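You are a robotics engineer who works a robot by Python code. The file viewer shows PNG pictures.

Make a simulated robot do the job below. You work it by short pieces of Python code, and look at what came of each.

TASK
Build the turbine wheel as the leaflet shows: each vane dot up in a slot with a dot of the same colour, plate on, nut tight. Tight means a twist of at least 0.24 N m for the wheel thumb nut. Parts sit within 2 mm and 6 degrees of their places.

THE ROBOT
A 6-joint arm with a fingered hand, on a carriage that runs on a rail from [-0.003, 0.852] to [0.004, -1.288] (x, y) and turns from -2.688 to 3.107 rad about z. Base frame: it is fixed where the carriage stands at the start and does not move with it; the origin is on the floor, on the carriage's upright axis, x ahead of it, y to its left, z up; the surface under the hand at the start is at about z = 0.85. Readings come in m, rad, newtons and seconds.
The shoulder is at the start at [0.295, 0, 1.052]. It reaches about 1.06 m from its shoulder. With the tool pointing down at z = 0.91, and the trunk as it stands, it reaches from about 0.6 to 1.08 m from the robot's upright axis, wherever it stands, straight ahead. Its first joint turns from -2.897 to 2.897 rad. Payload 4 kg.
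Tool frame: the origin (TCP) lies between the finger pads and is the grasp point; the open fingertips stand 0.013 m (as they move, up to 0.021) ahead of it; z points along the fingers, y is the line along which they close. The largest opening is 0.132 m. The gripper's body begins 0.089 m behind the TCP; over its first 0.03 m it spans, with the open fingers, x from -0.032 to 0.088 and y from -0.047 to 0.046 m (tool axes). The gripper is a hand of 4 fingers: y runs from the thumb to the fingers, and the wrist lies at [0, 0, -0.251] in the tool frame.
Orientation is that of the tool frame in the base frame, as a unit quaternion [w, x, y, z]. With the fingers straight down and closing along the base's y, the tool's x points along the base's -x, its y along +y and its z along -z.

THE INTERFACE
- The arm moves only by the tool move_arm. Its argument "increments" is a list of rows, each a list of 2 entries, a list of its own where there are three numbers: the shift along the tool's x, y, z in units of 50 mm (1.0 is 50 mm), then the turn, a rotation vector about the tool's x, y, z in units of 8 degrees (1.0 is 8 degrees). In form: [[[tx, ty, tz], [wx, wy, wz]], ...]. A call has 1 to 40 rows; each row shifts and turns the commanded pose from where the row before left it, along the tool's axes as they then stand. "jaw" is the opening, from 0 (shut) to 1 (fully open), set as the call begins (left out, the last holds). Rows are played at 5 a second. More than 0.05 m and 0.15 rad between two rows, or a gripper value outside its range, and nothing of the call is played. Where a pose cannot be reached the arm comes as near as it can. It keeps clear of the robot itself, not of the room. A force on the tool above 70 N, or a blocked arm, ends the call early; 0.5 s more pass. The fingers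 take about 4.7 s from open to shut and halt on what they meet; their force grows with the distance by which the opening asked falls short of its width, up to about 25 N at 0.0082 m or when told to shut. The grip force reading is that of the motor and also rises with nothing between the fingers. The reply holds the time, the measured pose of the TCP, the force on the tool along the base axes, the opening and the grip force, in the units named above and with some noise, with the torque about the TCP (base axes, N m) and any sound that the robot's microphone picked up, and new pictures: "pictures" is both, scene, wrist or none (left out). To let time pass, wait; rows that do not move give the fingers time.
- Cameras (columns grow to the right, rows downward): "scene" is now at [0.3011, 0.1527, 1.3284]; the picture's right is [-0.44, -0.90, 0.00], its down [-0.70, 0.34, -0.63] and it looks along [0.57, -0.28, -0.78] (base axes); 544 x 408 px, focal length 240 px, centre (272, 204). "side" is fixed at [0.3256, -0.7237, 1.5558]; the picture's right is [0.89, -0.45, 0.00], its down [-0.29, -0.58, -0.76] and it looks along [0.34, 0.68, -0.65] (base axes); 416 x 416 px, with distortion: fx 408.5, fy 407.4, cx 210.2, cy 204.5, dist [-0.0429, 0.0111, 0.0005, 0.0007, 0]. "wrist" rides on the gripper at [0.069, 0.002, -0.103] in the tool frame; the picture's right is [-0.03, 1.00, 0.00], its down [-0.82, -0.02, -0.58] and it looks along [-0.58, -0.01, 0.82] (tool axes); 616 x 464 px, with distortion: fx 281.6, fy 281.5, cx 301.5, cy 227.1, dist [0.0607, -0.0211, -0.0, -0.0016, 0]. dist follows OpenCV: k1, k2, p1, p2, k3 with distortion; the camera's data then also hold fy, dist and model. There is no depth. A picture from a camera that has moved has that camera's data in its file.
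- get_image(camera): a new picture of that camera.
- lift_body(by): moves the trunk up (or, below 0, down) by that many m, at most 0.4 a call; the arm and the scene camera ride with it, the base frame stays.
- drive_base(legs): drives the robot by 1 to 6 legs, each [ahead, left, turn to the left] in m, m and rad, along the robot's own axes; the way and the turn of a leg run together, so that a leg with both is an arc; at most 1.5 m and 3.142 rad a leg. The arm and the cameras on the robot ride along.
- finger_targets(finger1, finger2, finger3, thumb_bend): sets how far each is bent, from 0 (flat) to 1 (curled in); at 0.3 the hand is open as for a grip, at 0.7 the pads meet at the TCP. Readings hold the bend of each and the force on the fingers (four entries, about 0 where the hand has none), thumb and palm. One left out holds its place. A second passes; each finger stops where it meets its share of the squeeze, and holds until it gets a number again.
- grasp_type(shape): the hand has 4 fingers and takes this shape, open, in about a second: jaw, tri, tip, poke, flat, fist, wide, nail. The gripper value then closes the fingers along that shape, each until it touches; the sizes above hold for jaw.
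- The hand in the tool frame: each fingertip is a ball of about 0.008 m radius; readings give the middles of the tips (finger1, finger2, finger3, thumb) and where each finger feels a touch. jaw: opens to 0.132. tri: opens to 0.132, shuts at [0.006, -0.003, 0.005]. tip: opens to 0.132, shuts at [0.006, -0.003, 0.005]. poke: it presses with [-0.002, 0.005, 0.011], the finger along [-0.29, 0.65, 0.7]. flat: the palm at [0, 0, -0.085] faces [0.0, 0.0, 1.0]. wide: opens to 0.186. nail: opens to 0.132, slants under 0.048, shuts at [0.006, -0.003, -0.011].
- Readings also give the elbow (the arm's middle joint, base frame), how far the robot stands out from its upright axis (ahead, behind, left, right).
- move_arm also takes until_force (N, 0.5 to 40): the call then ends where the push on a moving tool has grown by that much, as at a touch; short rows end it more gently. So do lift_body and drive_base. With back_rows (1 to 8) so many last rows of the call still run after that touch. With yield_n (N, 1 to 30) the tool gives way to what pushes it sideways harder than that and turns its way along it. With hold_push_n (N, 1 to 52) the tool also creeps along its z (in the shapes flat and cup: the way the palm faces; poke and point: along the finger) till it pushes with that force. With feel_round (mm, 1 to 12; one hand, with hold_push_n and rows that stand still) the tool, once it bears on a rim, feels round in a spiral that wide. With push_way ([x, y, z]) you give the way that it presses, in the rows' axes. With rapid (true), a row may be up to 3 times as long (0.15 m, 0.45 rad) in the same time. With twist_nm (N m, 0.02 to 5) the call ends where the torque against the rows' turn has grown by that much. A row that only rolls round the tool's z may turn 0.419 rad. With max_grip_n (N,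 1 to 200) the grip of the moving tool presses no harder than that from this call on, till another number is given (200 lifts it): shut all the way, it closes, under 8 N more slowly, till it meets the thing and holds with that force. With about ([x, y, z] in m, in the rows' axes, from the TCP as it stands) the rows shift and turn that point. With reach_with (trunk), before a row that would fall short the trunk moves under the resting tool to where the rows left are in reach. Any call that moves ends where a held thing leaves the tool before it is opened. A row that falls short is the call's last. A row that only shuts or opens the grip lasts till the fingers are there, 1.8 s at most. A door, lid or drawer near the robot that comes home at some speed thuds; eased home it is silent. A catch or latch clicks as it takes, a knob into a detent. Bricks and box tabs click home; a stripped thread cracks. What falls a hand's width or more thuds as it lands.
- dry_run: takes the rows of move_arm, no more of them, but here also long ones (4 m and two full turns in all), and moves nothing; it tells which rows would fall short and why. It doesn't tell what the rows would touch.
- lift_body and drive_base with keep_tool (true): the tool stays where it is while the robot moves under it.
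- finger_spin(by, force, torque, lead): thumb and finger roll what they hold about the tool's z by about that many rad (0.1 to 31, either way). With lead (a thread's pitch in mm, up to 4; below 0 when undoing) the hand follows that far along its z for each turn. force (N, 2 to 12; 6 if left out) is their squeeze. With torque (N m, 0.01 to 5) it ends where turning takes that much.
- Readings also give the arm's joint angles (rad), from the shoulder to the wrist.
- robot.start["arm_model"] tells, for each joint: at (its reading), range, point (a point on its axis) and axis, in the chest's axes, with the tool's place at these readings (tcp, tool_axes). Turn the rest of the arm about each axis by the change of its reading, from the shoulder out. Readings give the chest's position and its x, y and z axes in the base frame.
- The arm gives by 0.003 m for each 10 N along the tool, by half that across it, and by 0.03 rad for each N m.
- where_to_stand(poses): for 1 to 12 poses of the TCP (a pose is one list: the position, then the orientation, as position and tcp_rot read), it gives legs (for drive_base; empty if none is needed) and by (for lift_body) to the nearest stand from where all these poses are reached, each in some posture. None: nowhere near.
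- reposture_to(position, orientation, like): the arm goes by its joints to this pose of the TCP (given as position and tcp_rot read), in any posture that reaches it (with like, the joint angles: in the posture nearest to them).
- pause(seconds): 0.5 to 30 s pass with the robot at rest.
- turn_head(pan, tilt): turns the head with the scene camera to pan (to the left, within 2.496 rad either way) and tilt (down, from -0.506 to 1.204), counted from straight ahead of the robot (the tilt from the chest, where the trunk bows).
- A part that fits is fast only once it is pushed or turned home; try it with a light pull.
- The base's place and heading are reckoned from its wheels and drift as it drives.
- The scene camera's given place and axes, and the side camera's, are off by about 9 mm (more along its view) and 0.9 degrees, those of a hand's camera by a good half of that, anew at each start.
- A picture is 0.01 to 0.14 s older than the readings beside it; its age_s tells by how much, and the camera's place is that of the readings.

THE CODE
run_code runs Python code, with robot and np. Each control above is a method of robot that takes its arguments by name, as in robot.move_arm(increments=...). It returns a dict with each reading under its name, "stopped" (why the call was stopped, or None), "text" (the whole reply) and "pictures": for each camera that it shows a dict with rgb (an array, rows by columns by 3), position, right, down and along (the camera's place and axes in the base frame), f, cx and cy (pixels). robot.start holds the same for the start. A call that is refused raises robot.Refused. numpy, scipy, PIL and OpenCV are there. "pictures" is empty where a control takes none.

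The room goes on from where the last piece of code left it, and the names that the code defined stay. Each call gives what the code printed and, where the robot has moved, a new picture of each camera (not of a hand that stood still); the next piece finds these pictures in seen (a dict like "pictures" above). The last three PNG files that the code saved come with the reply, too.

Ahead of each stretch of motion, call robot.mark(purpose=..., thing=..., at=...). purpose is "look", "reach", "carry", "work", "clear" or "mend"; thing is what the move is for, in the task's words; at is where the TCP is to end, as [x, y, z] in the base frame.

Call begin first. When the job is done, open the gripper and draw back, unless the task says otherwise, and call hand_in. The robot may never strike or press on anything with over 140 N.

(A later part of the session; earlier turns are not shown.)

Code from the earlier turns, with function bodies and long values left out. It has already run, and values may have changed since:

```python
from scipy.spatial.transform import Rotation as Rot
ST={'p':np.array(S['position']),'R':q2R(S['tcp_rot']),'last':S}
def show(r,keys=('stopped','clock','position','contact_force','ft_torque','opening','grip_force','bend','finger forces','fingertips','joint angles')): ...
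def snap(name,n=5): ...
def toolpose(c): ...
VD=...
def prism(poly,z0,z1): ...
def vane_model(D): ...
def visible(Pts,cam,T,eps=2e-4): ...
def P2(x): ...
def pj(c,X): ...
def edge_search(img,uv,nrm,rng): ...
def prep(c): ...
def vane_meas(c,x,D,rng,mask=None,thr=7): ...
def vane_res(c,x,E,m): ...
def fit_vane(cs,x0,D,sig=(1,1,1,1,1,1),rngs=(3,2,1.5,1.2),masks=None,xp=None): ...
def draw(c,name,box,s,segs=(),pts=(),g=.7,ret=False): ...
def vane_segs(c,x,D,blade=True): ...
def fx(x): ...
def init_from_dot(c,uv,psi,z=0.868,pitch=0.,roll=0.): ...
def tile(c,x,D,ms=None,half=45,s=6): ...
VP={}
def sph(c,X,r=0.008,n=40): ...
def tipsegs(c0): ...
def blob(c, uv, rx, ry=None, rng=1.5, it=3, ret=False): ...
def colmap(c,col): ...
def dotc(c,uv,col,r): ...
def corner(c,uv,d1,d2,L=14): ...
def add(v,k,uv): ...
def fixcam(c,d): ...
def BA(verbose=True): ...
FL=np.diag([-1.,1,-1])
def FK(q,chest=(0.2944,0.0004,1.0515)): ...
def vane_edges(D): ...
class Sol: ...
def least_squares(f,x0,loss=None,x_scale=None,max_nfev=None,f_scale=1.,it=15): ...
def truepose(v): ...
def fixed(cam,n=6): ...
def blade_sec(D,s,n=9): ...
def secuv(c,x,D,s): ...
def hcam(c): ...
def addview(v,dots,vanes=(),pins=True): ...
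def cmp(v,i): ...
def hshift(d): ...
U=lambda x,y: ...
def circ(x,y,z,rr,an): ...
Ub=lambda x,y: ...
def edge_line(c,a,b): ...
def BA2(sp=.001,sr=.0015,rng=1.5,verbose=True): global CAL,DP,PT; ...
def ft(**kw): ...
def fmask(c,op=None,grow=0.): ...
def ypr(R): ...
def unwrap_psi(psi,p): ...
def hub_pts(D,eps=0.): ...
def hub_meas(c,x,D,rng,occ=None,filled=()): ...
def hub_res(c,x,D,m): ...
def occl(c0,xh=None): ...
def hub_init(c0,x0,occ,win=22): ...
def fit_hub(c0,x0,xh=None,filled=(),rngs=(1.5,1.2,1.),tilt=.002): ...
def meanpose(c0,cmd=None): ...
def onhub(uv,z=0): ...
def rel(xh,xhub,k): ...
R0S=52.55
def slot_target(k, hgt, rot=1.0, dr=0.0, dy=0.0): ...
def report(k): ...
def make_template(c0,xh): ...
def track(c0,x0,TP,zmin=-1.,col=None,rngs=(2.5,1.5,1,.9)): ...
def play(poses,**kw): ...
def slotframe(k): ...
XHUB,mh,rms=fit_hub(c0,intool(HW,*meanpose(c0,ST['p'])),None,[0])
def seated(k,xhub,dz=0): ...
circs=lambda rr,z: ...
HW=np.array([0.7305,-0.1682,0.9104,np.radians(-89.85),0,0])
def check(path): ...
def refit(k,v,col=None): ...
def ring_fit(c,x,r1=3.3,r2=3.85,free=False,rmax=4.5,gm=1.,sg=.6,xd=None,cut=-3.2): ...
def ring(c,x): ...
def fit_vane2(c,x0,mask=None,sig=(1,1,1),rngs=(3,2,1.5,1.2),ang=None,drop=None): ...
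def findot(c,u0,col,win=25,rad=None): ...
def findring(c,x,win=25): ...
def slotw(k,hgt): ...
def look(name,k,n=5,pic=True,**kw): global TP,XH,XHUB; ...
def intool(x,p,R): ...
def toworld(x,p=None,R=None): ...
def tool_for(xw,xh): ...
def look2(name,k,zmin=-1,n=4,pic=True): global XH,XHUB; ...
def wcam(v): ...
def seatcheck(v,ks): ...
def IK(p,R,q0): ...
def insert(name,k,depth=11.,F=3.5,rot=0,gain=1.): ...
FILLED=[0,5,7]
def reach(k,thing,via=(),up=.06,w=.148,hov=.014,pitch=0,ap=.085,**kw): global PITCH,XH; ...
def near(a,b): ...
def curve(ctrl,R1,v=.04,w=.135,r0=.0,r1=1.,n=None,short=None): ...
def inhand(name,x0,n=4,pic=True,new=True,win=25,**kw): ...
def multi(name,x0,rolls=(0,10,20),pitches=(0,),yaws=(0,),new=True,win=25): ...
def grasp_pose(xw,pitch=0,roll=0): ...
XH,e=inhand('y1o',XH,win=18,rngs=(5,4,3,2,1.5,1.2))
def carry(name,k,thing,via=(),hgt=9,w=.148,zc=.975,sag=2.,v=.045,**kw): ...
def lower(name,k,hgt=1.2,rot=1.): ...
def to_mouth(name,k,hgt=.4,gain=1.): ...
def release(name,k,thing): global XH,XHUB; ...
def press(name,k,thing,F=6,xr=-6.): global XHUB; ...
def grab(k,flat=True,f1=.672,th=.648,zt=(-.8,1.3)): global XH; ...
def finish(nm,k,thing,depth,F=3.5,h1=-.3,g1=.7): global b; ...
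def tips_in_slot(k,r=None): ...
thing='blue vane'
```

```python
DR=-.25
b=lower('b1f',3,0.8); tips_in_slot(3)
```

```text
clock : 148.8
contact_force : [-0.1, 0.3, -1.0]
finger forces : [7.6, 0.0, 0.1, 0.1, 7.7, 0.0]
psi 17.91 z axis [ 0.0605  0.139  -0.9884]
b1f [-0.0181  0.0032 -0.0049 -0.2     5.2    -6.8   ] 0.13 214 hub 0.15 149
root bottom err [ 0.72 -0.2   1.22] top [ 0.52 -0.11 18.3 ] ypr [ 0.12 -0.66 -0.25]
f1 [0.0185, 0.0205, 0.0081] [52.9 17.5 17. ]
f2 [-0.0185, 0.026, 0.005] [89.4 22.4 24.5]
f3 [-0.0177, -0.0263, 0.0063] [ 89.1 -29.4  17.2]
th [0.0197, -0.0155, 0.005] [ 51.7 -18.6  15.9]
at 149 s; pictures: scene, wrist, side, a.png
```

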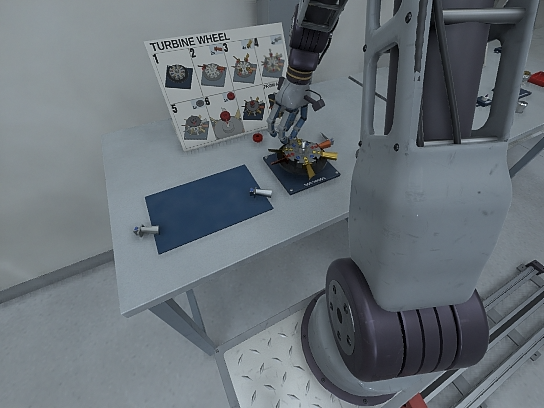

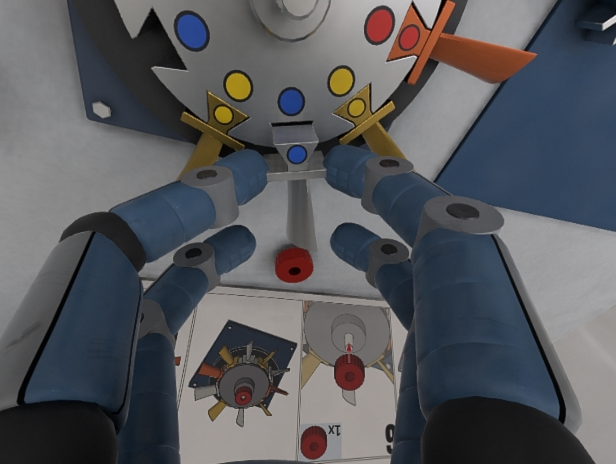

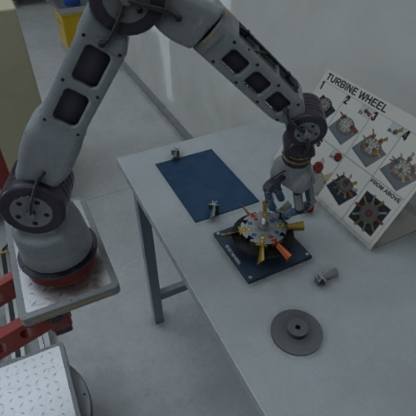

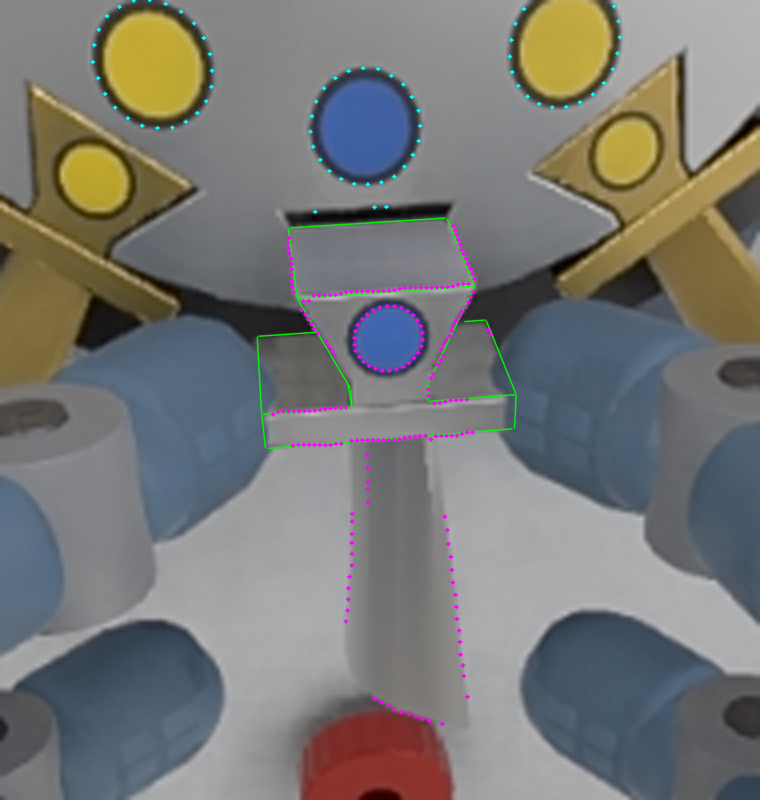

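```python
p0=XH[4]; b=to_mouth('b1g',3,-.2,.8)
if abs(b[0]-DR)<.35 and abs(b[1])<.28 and abs(XH[4]-p0)<.012: b=insert('b1h',3,depth=5.5,F=3.5,gain=.7)
tips_in_slot(3)
```

```text
b1g [-0.0181  0.0032 -0.0049 -0.2     5.4    -6.8   ] 0.15 215 hub 0.15 146
root bottom err [-0.08  0.47 -0.36] top [-0.22  0.56 16.69] ypr [ 0.16 -0.48 -0.24]
f1 [0.0185, 0.0205, 0.0081] [52.2 18.2 15.5]
f2 [-0.0185, 0.026, 0.005] [88.6 23.1 22.9]
f3 [-0.0177, -0.0263, 0.0063] [ 88.3 -28.7  15.6]
th [0.0197, -0.0155, 0.005] [ 50.9 -18.   14.3]
at 149 s; pictures: scene, wrist, side, a.png
```

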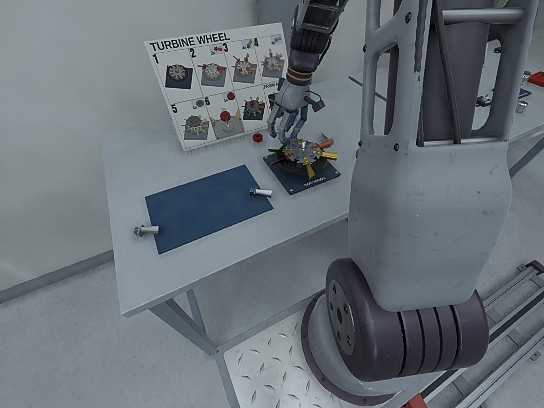

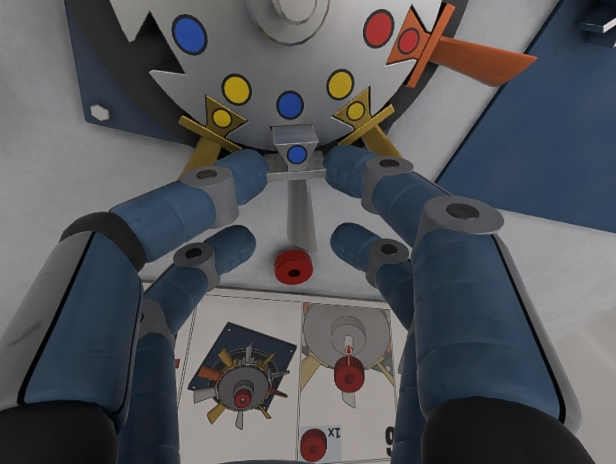

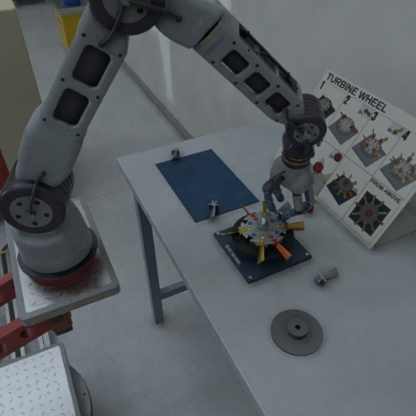

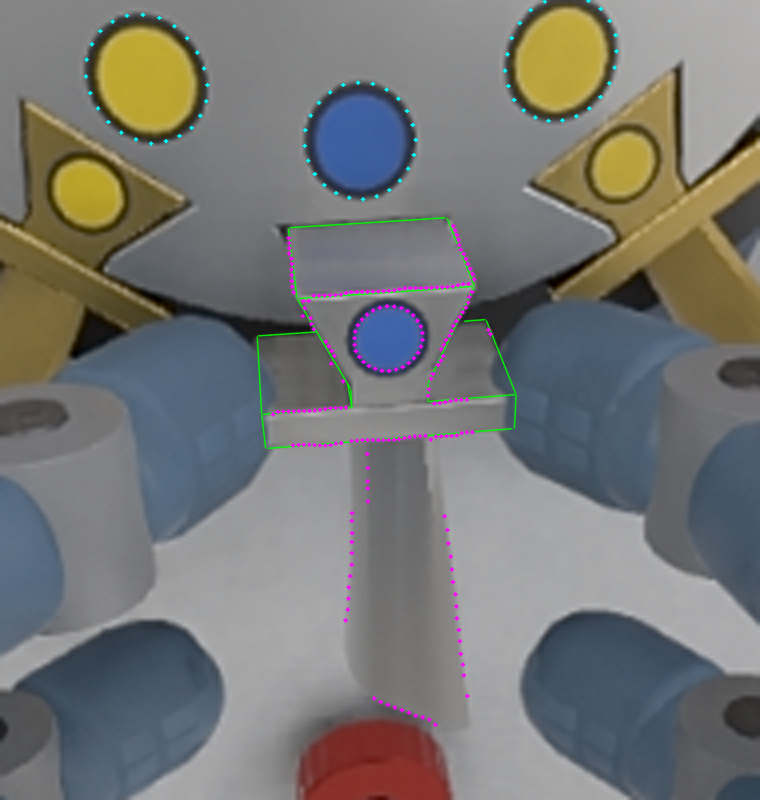

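```python
p0=XH[4]; b=to_mouth('b1g2',3,-.9,.85)
if abs(b[0]-DR)<.4 and abs(b[1])<.28 and abs(XH[4]-p0)<.015: b=insert('b1h',3,depth=5.5,F=3.5,gain=.7)
tips_in_slot(3)
```

```text
b1g2 [-0.0181  0.0032 -0.0049 -0.2     5.2    -6.9   ] 0.15 210 hub 0.14 146
root bottom err [-0.17  0.37 -0.92] top [-0.37  0.47 16.16] ypr [ 0.14 -0.68 -0.27]
f1 [0.0185, 0.0205, 0.0081] [52.  18.1 15. ]
f2 [-0.0185, 0.026, 0.005] [88.5 23.  22.4]
f3 [-0.0177, -0.0263, 0.0063] [ 88.2 -28.8  15.1]
th [0.0197, -0.0155, 0.005] [ 50.7 -18.1  13.8]
at 150 s; pictures: scene, wrist, side, a.png
```

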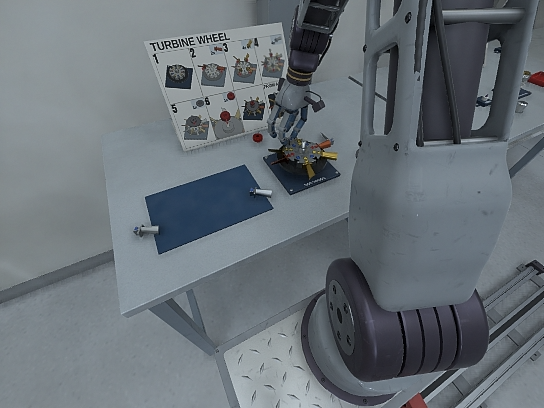

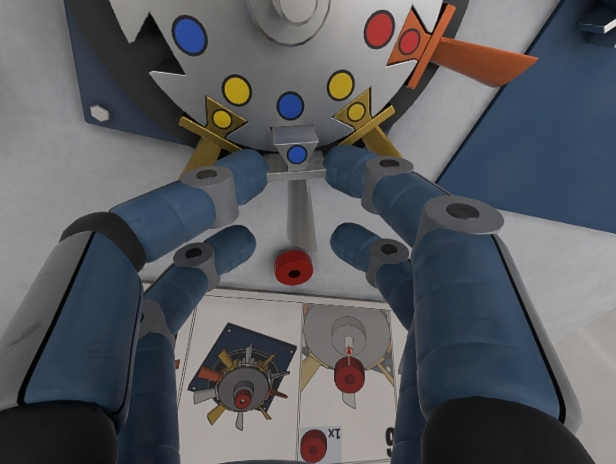

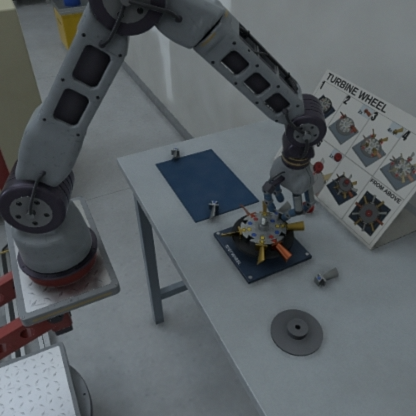

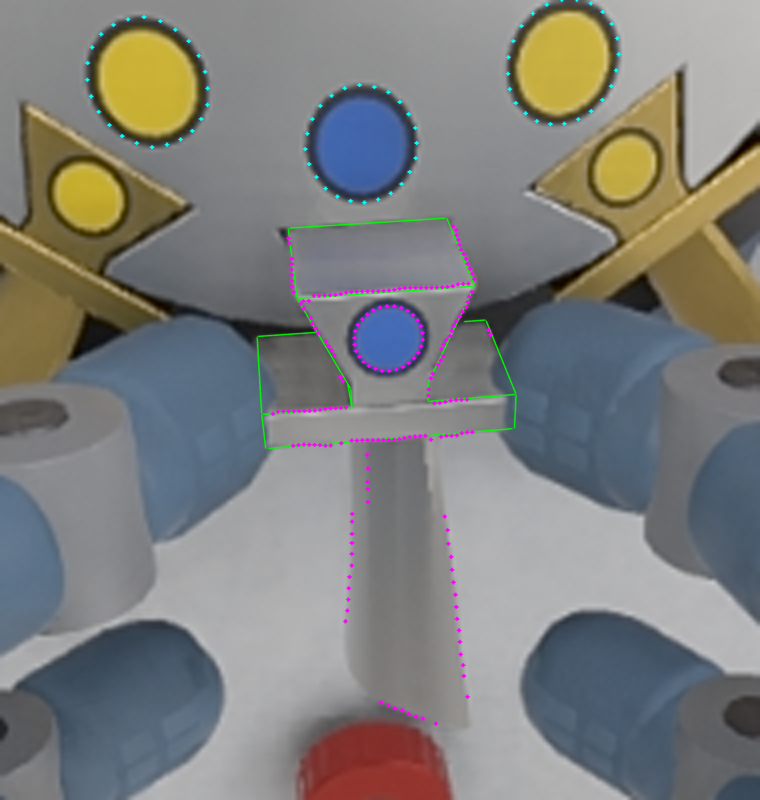

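```python
b=insert('b1h',3,depth=5.2,F=3.5,gain=.9); tips_in_slot(3)
```

```text
clock : 150.9
contact_force : [0.2, 0.1, 0.0]
finger forces : [8.7, 0.0, 0.0, 0.1, 9.2, 0.1]
touch : [[0.019, 0.0158, 0.0078], None, None, [0.0186, -0.0105, 0.0058]]
psi 17.91 z axis [ 0.0605  0.139  -0.9884]
b1h [-0.0182  0.0033 -0.0048  0.2     3.4    -7.    ] 0.22 189 hub 0.14 141
root bottom err [-0.14 -0.18 -4.7 ] top [-0.88 -0.02 12.58] ypr [ 0.32 -2.44 -0.43]
f1 [0.0185, 0.0205, 0.0081] [51.6 17.5 11.2]
f2 [-0.0185, 0.026, 0.005] [88.1 22.4 18.7]
f3 [-0.0177, -0.0263, 0.0063] [ 87.8 -29.4  11.3]
th [0.0193, -0.0148, 0.0038] [ 50.6 -18.1  11.4]
at 151 s; pictures: scene, wrist, side, a.png
```

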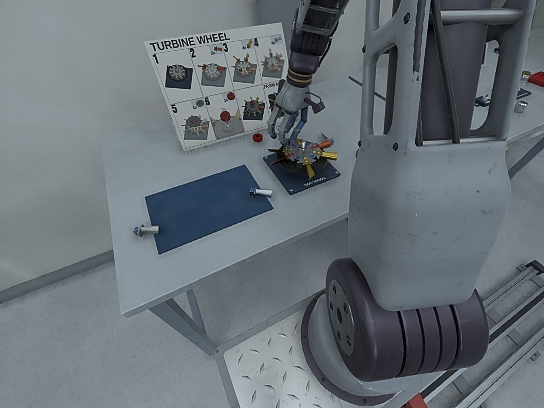

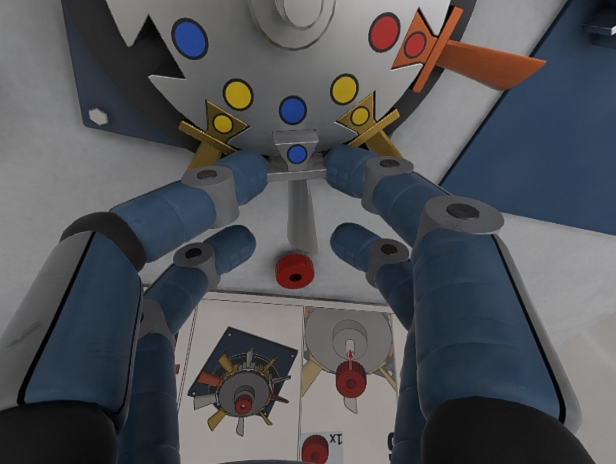

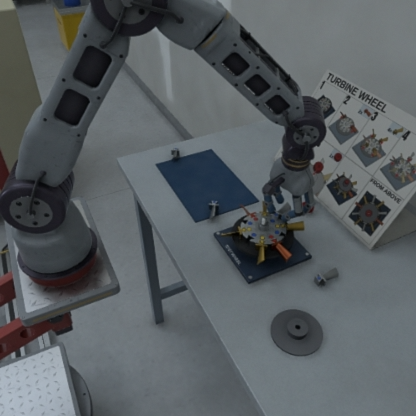

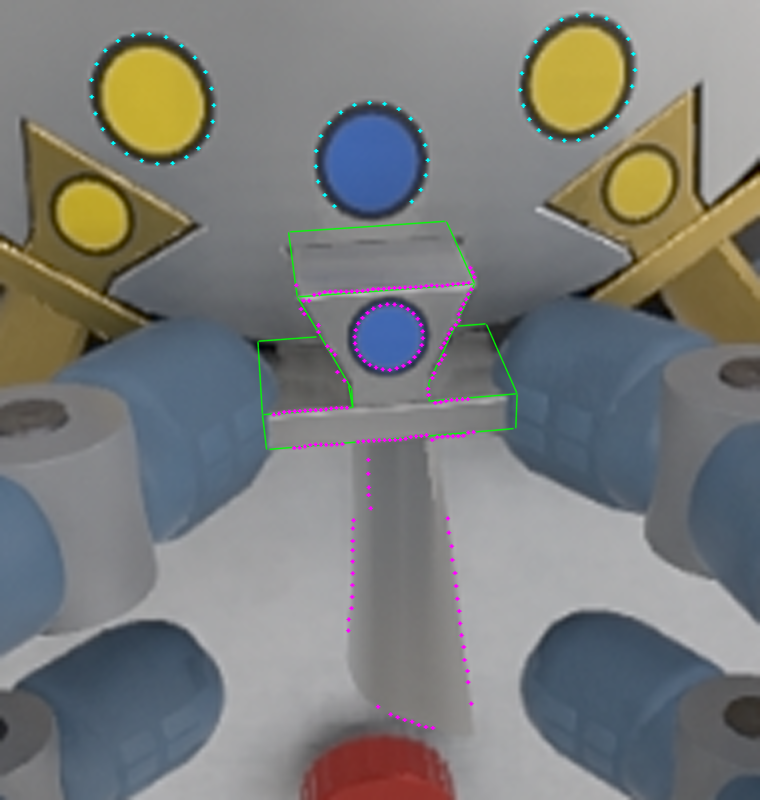

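```python
b=release('b1r',3,thing); tips_in_slot(3)
```

```text
[0.6, 0.0, 0.1, 0.0, 4.3, 0.0] [-0.6, -2.2, 4.4]
b1r in hand [-0.0159  0.0047 -0.0138 -1.2    10.7    -7.9   ] n 125 rms 0.34 ring 3.6 sc 3.9 grip pt [ 2.15  4.65 -9.3 ]
root bottom err [  0.07  -0.01 -11.84] top [1.94 0.36 4.26] ypr [ 0.27  6.49 -1.1 ]
f1 [0.0182, 0.0233, 0.007] [51.5 18.  12.8]
f2 [-0.0185, 0.026, 0.005] [87.8 20.3 18.7]
f3 [-0.0177, -0.0263, 0.0063] [ 87.4 -31.6  11.5]
th [0.0189, -0.0347, 0.0073] [ 51.2 -39.6   6. ]
at 152 s; pictures: scene, wrist, side, b.png
```

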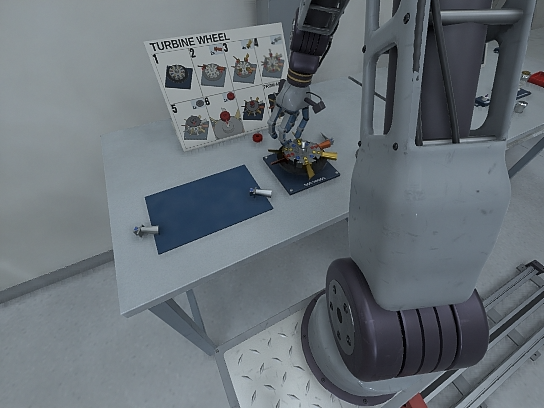

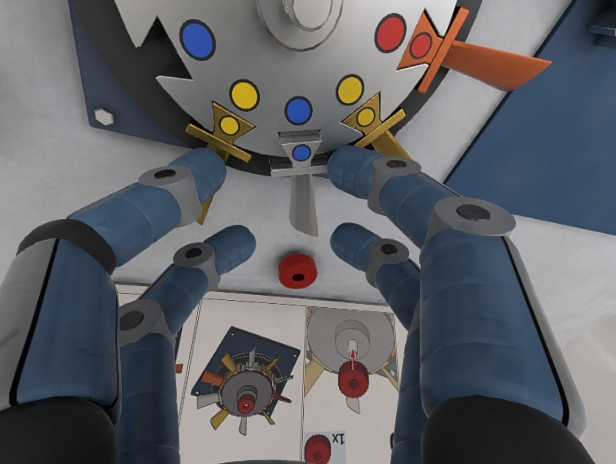

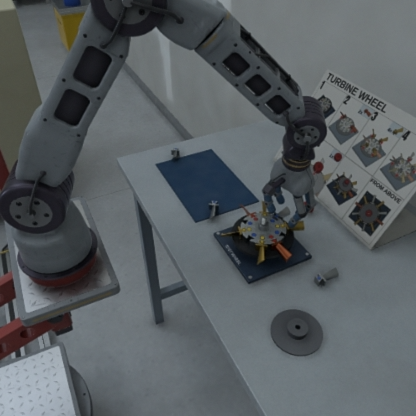

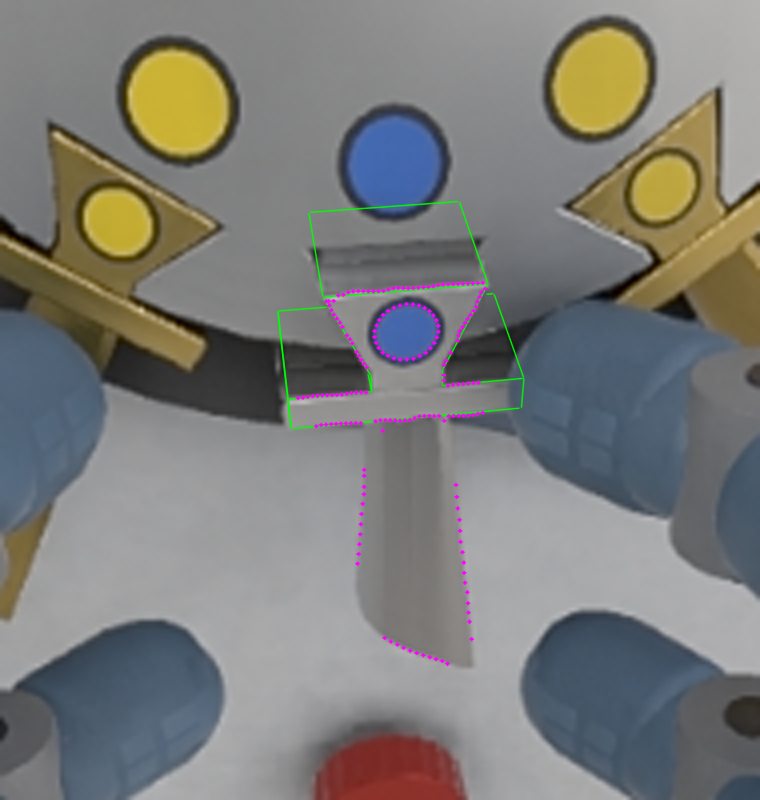

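```python
def press(name,k,thing,F=6,xr=-6.,yaw=0):
    global XHUB
    ps,Rs=slotframe(k); a,A=rel(XH,XHUB,k); top=(a+A@[-.0115,0,0])[2]; Rt=Rs@Rot.from_euler('ZYX',[yaw,-7,6],degrees=True).as_matrix()@FL
    t=ST['last']['fingertips'][3]; tip=np.array([.0185,t[1]-.001,.0056]); at=lambda x,z:ps+Rs@[x,0,z+.011]-Rt@tip
    x1=(R0S+xr)/1000; x0=x1+.010*max(0,A[0,2])
    robot.mark(purpose='work',thing=thing,at=at(x1,0).tolist())
    g=at(x0,top+.002); p=ST['p']; zt=g[2]+.005; z0=zt+max(0,(Rt@tip)[2]-(ST['R']@tip)[2])
    r=play(curve([[p[0],p[1],z0],[g[0],g[1],zt],g],Rt,v=.018,r0=.2,n=5)); print(r['contact_force'],r['finger forces'],r['fingertips'][3])
    t=r['fingertips'][3]; pre=[]
    if abs(t[1]-.001-tip[1])>.002: tip[1]=t[1]-.001; pre=[(at(x0,top+.0015),Rt)]
    n=max(3,int(np.ceil((top+.005)/.0035))); r=play(pre+[(at(x0+(x1-x0)*min(1,2*(i+1)/n),z),Rt) for i,z in enumerate(np.linspace(top+.0015,-.0035,n+1)[1:])],until_force=F); show(r,('clock','contact_force','finger forces','touch'))
    c0=snap(name); prep(c0); h=hcam(c0); XHUB,mh,rms=fit_hub(c0,intool(HW,*meanpose(c0)),None,FILLED+[k]); c0['xhub']=XHUB; p,R=P2(XHUB); tc=1000*R.T@(FL@r['fingertips'][3]-p); print('thumb centre in hub frame r %.1f z %.1f'%(np.hypot(*tc[:2]),tc[2]))
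    if r['stopped']: ST['p']=ST['p']+[0,0,meanpose(c0)[0][2]-.001-ST['p'][2]]
    xs=seated(k,XHUB); u=pj(h,xs[:3])[0]; draw(h,'a.png',(u[0]-60,u[1]-60,u[0]+60,u[1]+70),5,vane_segs(h,xs,VD))
    if tc[2]<11.8 and k not in FILLED: FILLED.append(k)
    return r
r=press('b1p',3,thing); seatcheck('b1p',[2,4,5]); print(FILLED)
```

```text
[-0.2, -0.1, 0.8] [0.0, 0.0, 0.0, 0.0, 0.3, 0.1] [0.019, -0.0317, 0.0078]
>> stopped in row 5: the force on the tool changed by as much as was asked; the commanded pose now lies on the row's line, as far along as the tool got
clock : 155.2
contact_force : [1.3, -0.7, 2.3]
finger forces : [0.0, 0.0, 0.0, 0.0, 1.7, 0.1]
touch : [None, None, None, [0.0232, -0.0362, 0.0171]]
psi 17.88 z axis [ 0.0811  0.1362 -0.9874]
thumb centre in hub frame r 46.0 z 11.0
seated 2 [ 0.31  0.06 -0.64] [ 0.6  0.2 -0.5] 150
seated 4 [ 0.39 -0.   -0.97] [ 1.1 -0.1 -1. ] 123
seated 5 [-0.09 -0.25 -0.99] [ 0.  -1.7 -0.9] 161
[0, 5, 7, 9, 2, 4, 3]
at 155 s; pictures: scene, wrist, side, a.png
```

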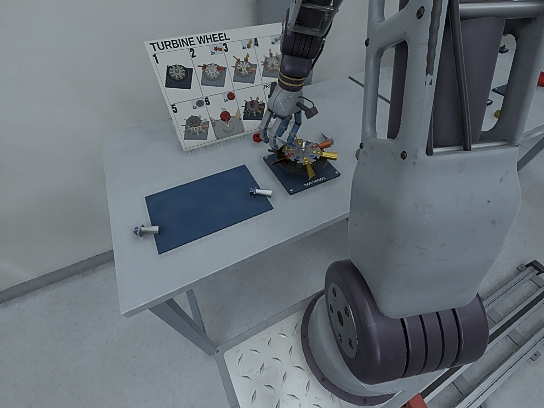

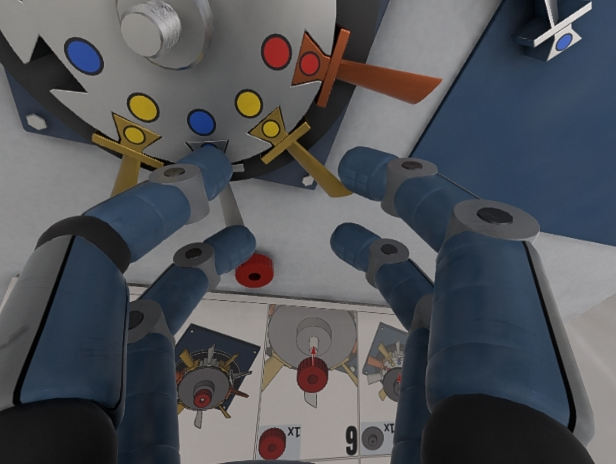

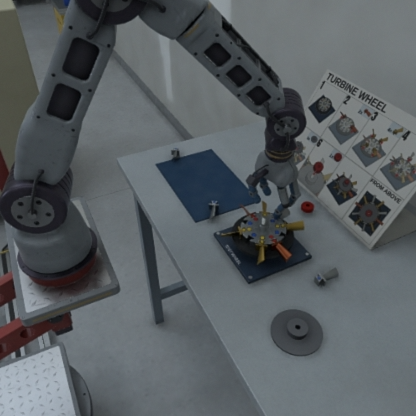

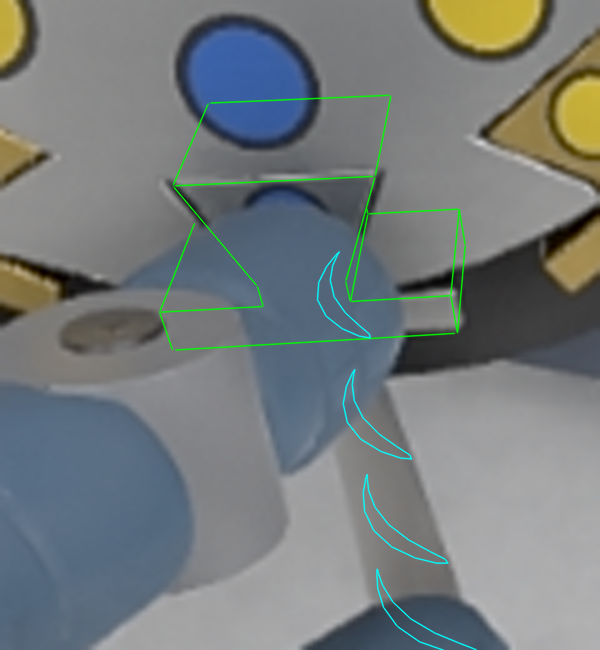

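```python
VP['b4'][1]=-.314
e=reach('b4',thing,via=[[.81,-.24,.975]],up=.04,ap=.075)
```

```text
9 [ 0.8086 -0.3142  0.8695]
clock : 157.3
contact_force : [-0.4, 0.4, 0.4]
joint angles : [0.55, 0.675, 0.0, 1.63, -0.002, 0.833, -2.108]
psi -0.57 z axis [ 0.002 -0.004 -1.   ]
b4a in hand [-0.0176  0.0001 -0.0195  0.4     0.3     1.7   ] n 197 rms 0.29 ring 2.4 sc 5.7 grip pt [  0.53   0.07 -14.99]
read-cmd [-0.1 -1.6  0.6] world [ 0.7893 -0.3153  0.8645 -0.2     0.2     1.5   ] [ 0.7888 -0.314   0.865  -0.6     0.3    -0.3   ]
at 157 s; pictures: scene, wrist, side, a.png
```

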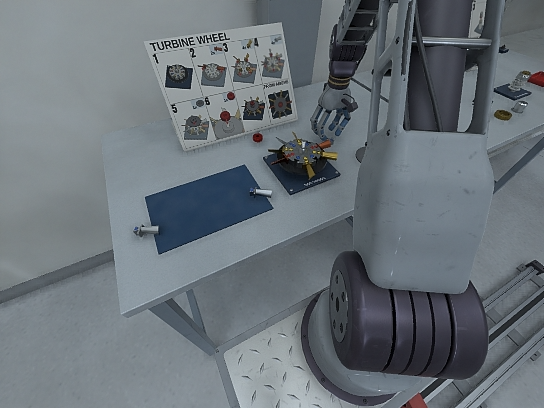

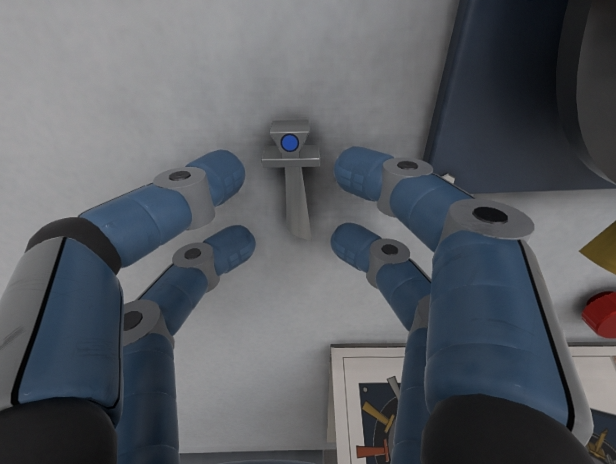

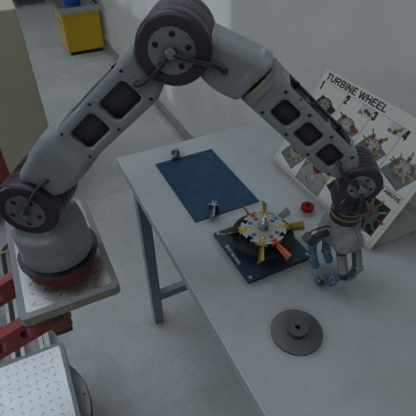

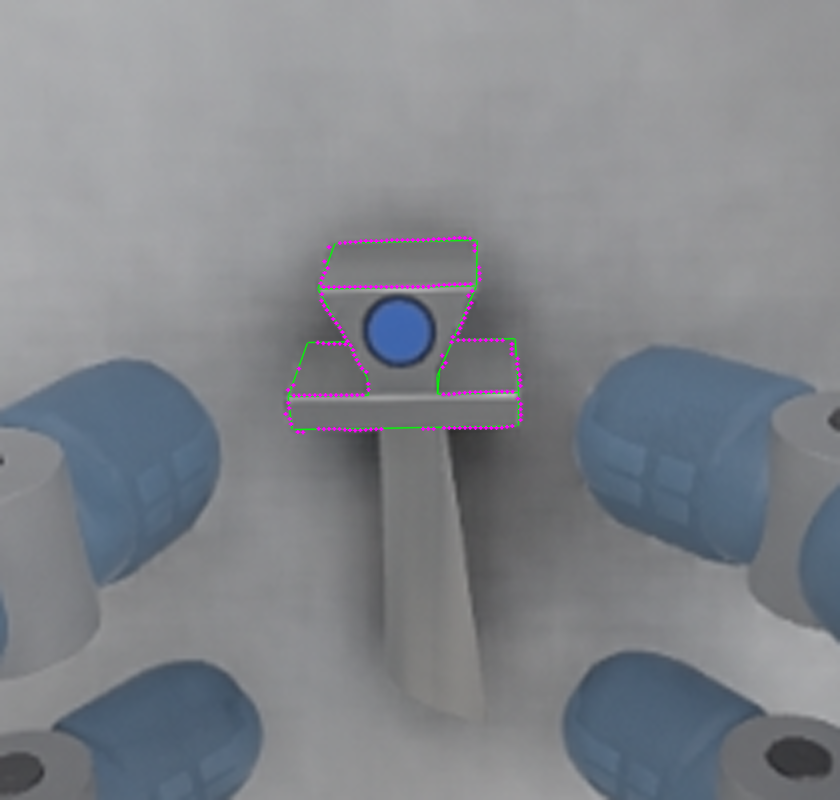

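```python
e=grab('b4',flat=True,zt=(-.3,1.2))
```

```text
b4b in hand [-0.0179  0.0005 -0.0045  0.      0.6     1.6   ] n 220 rms 0.42 ring 2.5 sc 6.1 grip pt [ 0.18  0.55 -0.02]
clock : 159.5
contact_force : [-0.1, -1.0, 0.9]
finger forces : [6.5, 0.0, 0.0, 0.0, 7.2, 0.1]
fingertips : [[0.0177, 0.0191, 0.0088], [-0.018, 0.0253, 0.0054], [-0.0178, -0.0266, 0.005], [0.0194, -0.0184, 0.0041]]
touch : [[0.0183, 0.0131, 0.0063], None, None, [0.0182, -0.0132, 0.0059]]
psi -0.23 z axis [ 0.004 -0.004 -1.   ]
b4c in hand [-0.0178 -0.0004 -0.0039 -0.1     0.7    -3.    ] n 191 rms 0.37 ring 2.6 sc 5.9 grip pt [ 0.29 -0.42  0.61]
at 160 s; pictures: scene, wrist, side, a.png
```

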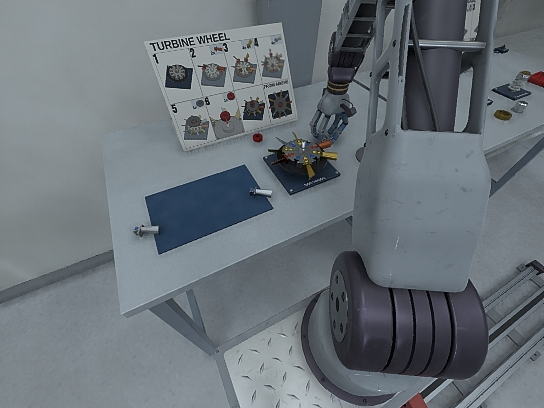

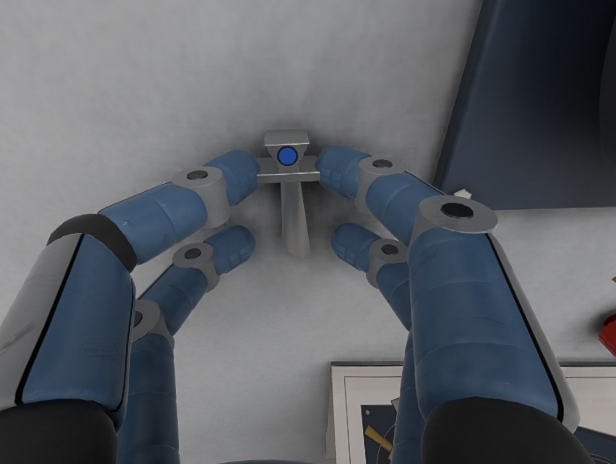

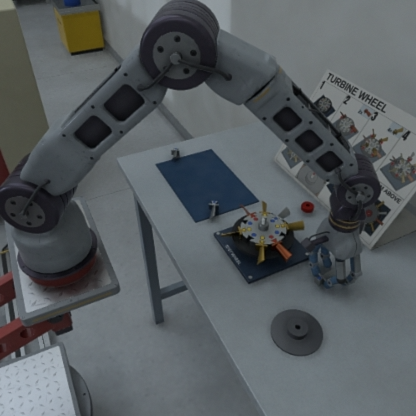

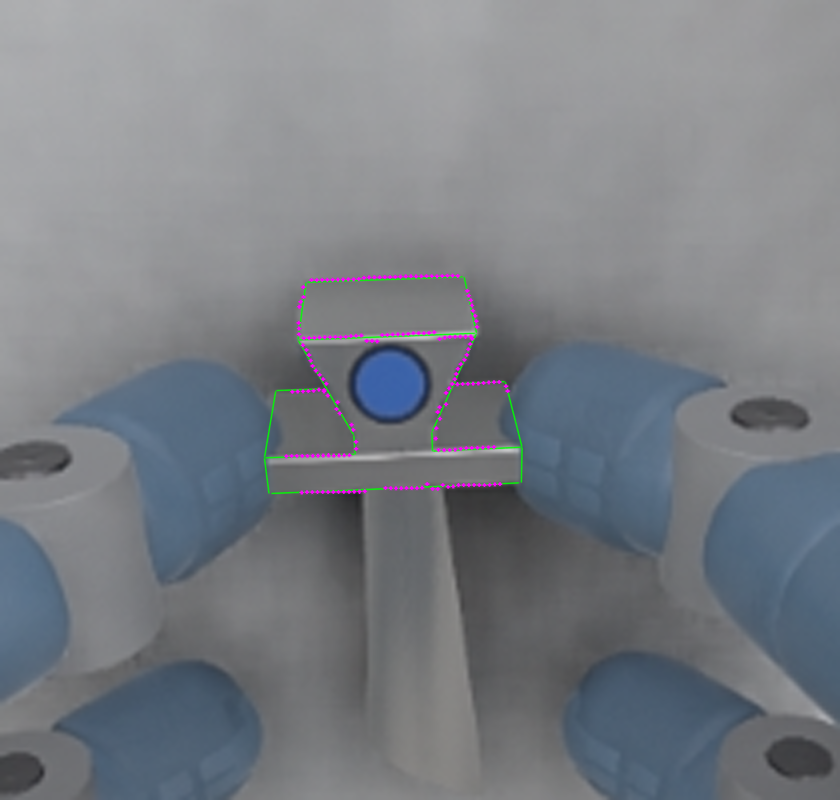

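```python
def expect_roll(to=-7.):
    global XH
    x=XH.copy(); c=np.array([0,0,-.013]); d=P2(x)[1]@c; x[5]=np.radians(to); x[3]*=.3; x[:3]+=d-P2(x)[1]@c; XH=x
expect_roll()
b=carry('b4',1,thing,via=[],hgt=10,sag=4.5,v=.03,zc=.98)
```

```text
9 [ 0.7718 -0.225   0.9429]
clock : 161.7
contact_force : [1.4, -0.4, -0.4]
finger forces : [6.7, 0.0, 0.0, 0.0, 6.7, 0.1]
joint angles : [0.478, 0.389, 0.0, 1.967, 0.122, 0.651, -1.196]
psi -54.54 z axis [ 0.1571  0.0048 -0.9876]
b4e in hand [-0.0175  0.0024 -0.0041 -1.1     5.7    -8.8   ] n 200 rms 0.39 ring 3.4 sc 5.7 grip pt [0.56 2.28 0.42]
hub rms 0.12 136 [  0.7303  -0.1663   0.9095 -89.9     -0.      -0.    ] read-cmd [-0.6 -0.5  0.4]
root bottom err [ 0.47  0.97 11.46] top [ 0.68  1.24 28.38] ypr [-0.94  0.68 -1.29]
at 162 s; pictures: scene, wrist, side, a.png
```

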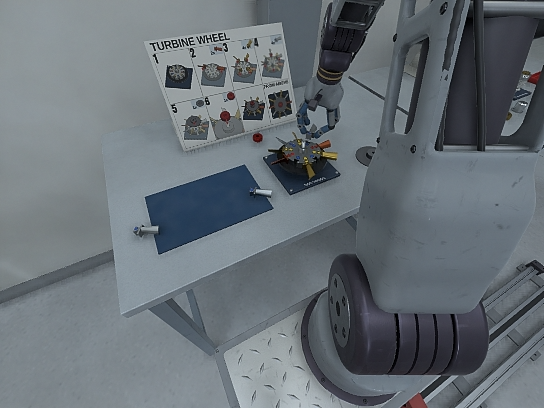

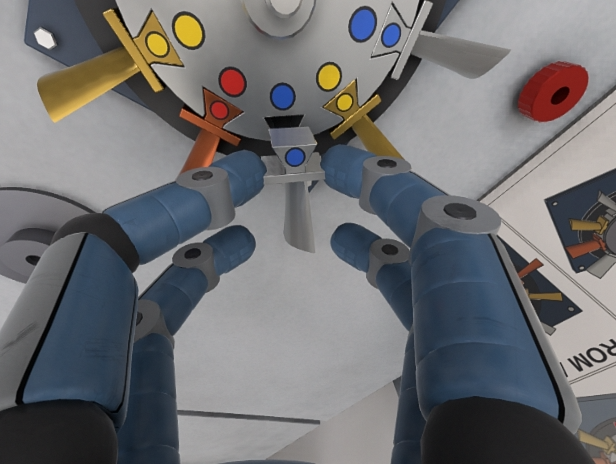

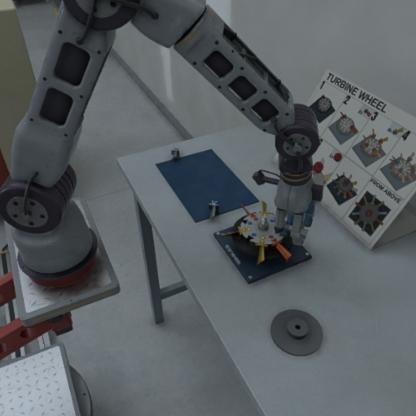

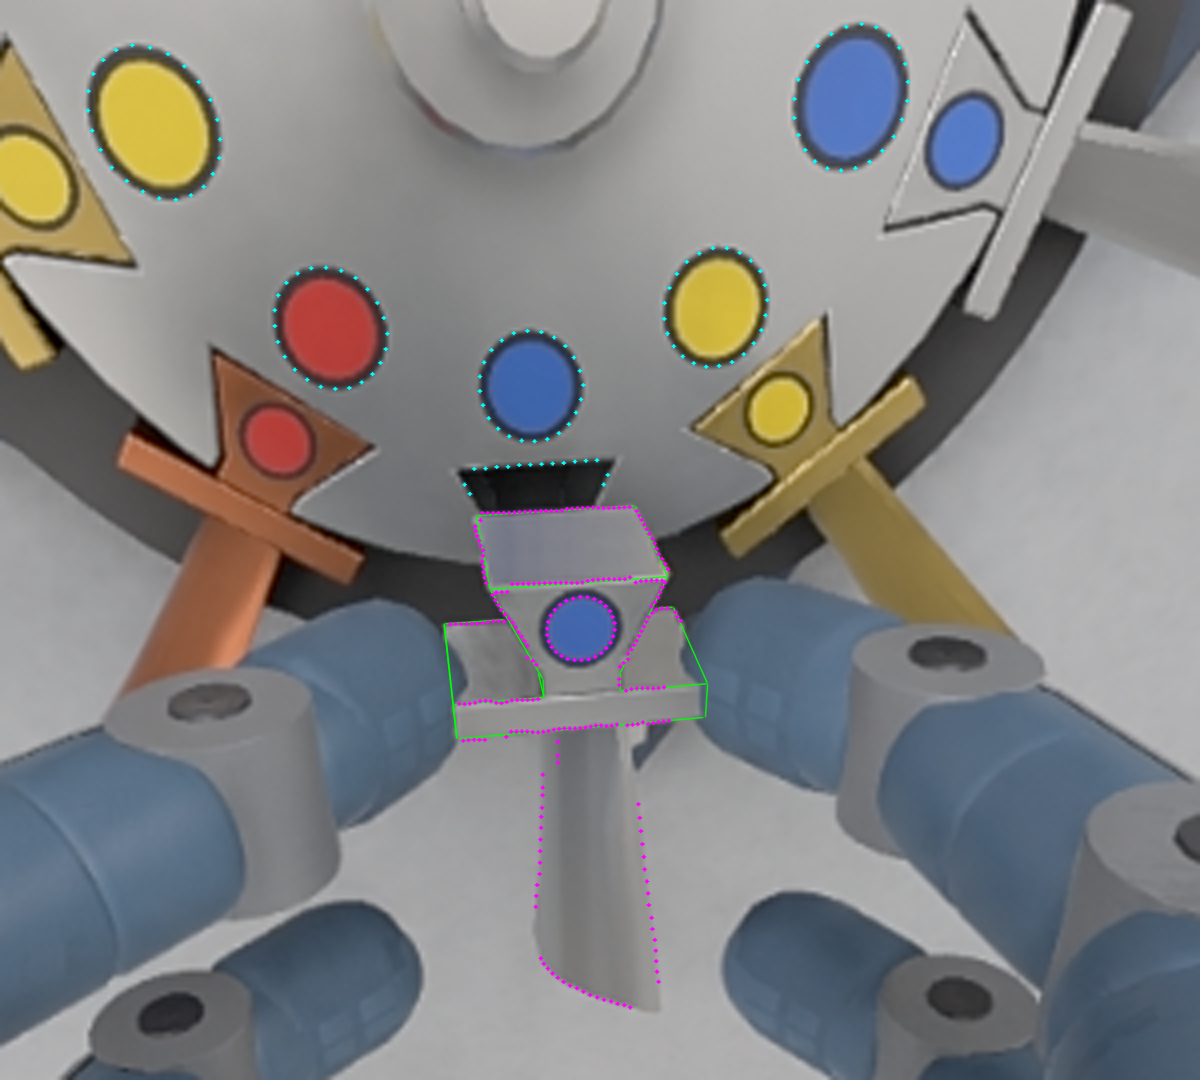

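```python
DR=-.15
b=lower('b4f',1,0.6); tips_in_slot(1)
```

```text
clock : 162.7
contact_force : [-0.1, -0.7, -0.4]
finger forces : [6.7, 0.0, 0.0, 0.0, 6.7, 0.1]
psi -53.87 z axis [ 0.1772  0.0022 -0.9842]
b4f [-0.0174  0.0024 -0.0042 -1.1     5.7    -8.8   ] 0.15 222 hub 0.14 120
root bottom err [-0.53  0.62 -0.22] top [-0.56  0.69 16.8 ] ypr [-0.15 -0.11 -0.31]
f1 [0.0176, 0.02, 0.0083] [52.  18.7 15.3]
f2 [-0.018, 0.0253, 0.0054] [87.  23.6 22.6]
f3 [-0.0178, -0.0266, 0.005] [ 87.6 -27.8  15.4]
th [0.0195, -0.0177, 0.0043] [ 50.3 -19.1  13.6]
at 163 s; pictures: scene, wrist, side, a.png
```

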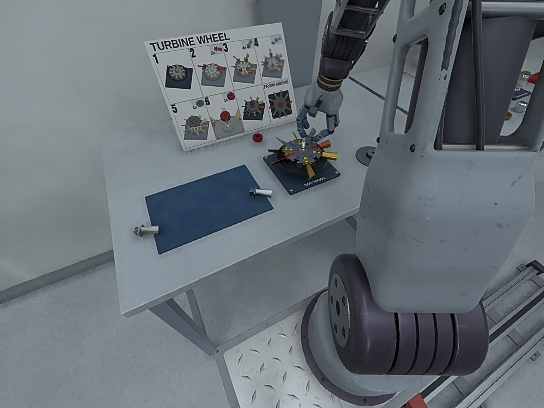

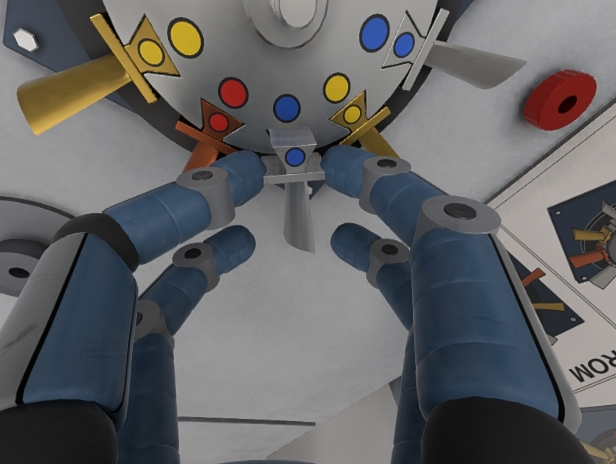

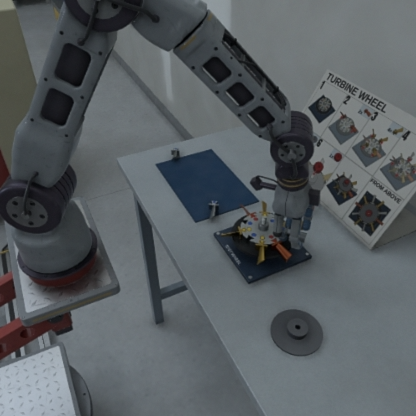

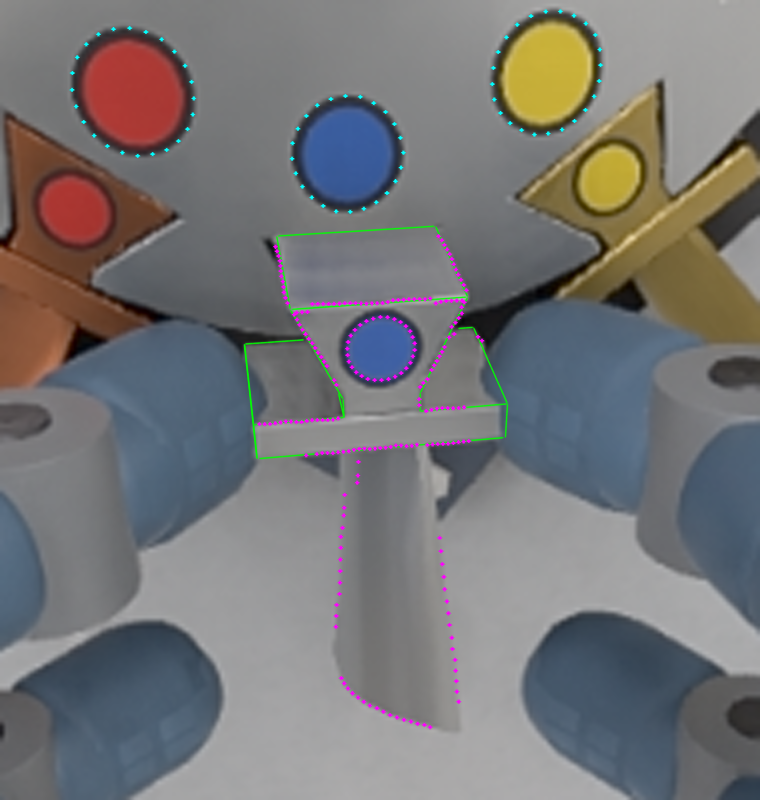

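```python
p0=XH[4]; b=to_mouth('b4g',1,-.5,.85)
if abs(b[0]-DR)<.35 and abs(b[1])<.35 and abs(XH[4]-p0)<.012: b=insert('b4h',1,depth=5.,F=3.5,gain=.8)
tips_in_slot(1)
```

```text
b4g [-0.0175  0.0024 -0.0041 -1.1     5.7    -8.7   ] 0.17 224 hub 0.14 120
root bottom err [-0.09 -0.02 -0.8 ] top [-0.12  0.03 16.21] ypr [-0.21 -0.09 -0.25]
clock : 164.0
contact_force : [0.4, -0.4, 0.9]
finger forces : [7.6, 0.1, 0.1, 0.0, 8.8, 0.0]
touch : [[0.0186, 0.0154, 0.0073], None, None, [0.019, -0.0117, 0.0043]]
psi -53.87 z axis [ 0.1772  0.0022 -0.9842]
b4h [-0.0173  0.0027 -0.0044 -1.      5.9    -9.    ] 0.23 201 hub 0.14 118
root bottom err [ 0.26  0.38 -4.63] top [ 0.28  0.54 12.36] ypr [-0.12  0.06 -0.56]
f1 [0.018, 0.0212, 0.0085] [52.3 19.4 10.9]
f2 [-0.018, 0.0253, 0.0054] [87.7 23.1 18.3]
f3 [-0.0178, -0.0266, 0.005] [ 88.3 -28.3  11.2]
th [0.0174, -0.0162, 0.0028] [ 52.9 -18.4  11.2]
at 164 s; pictures: scene, wrist, side, a.png
```

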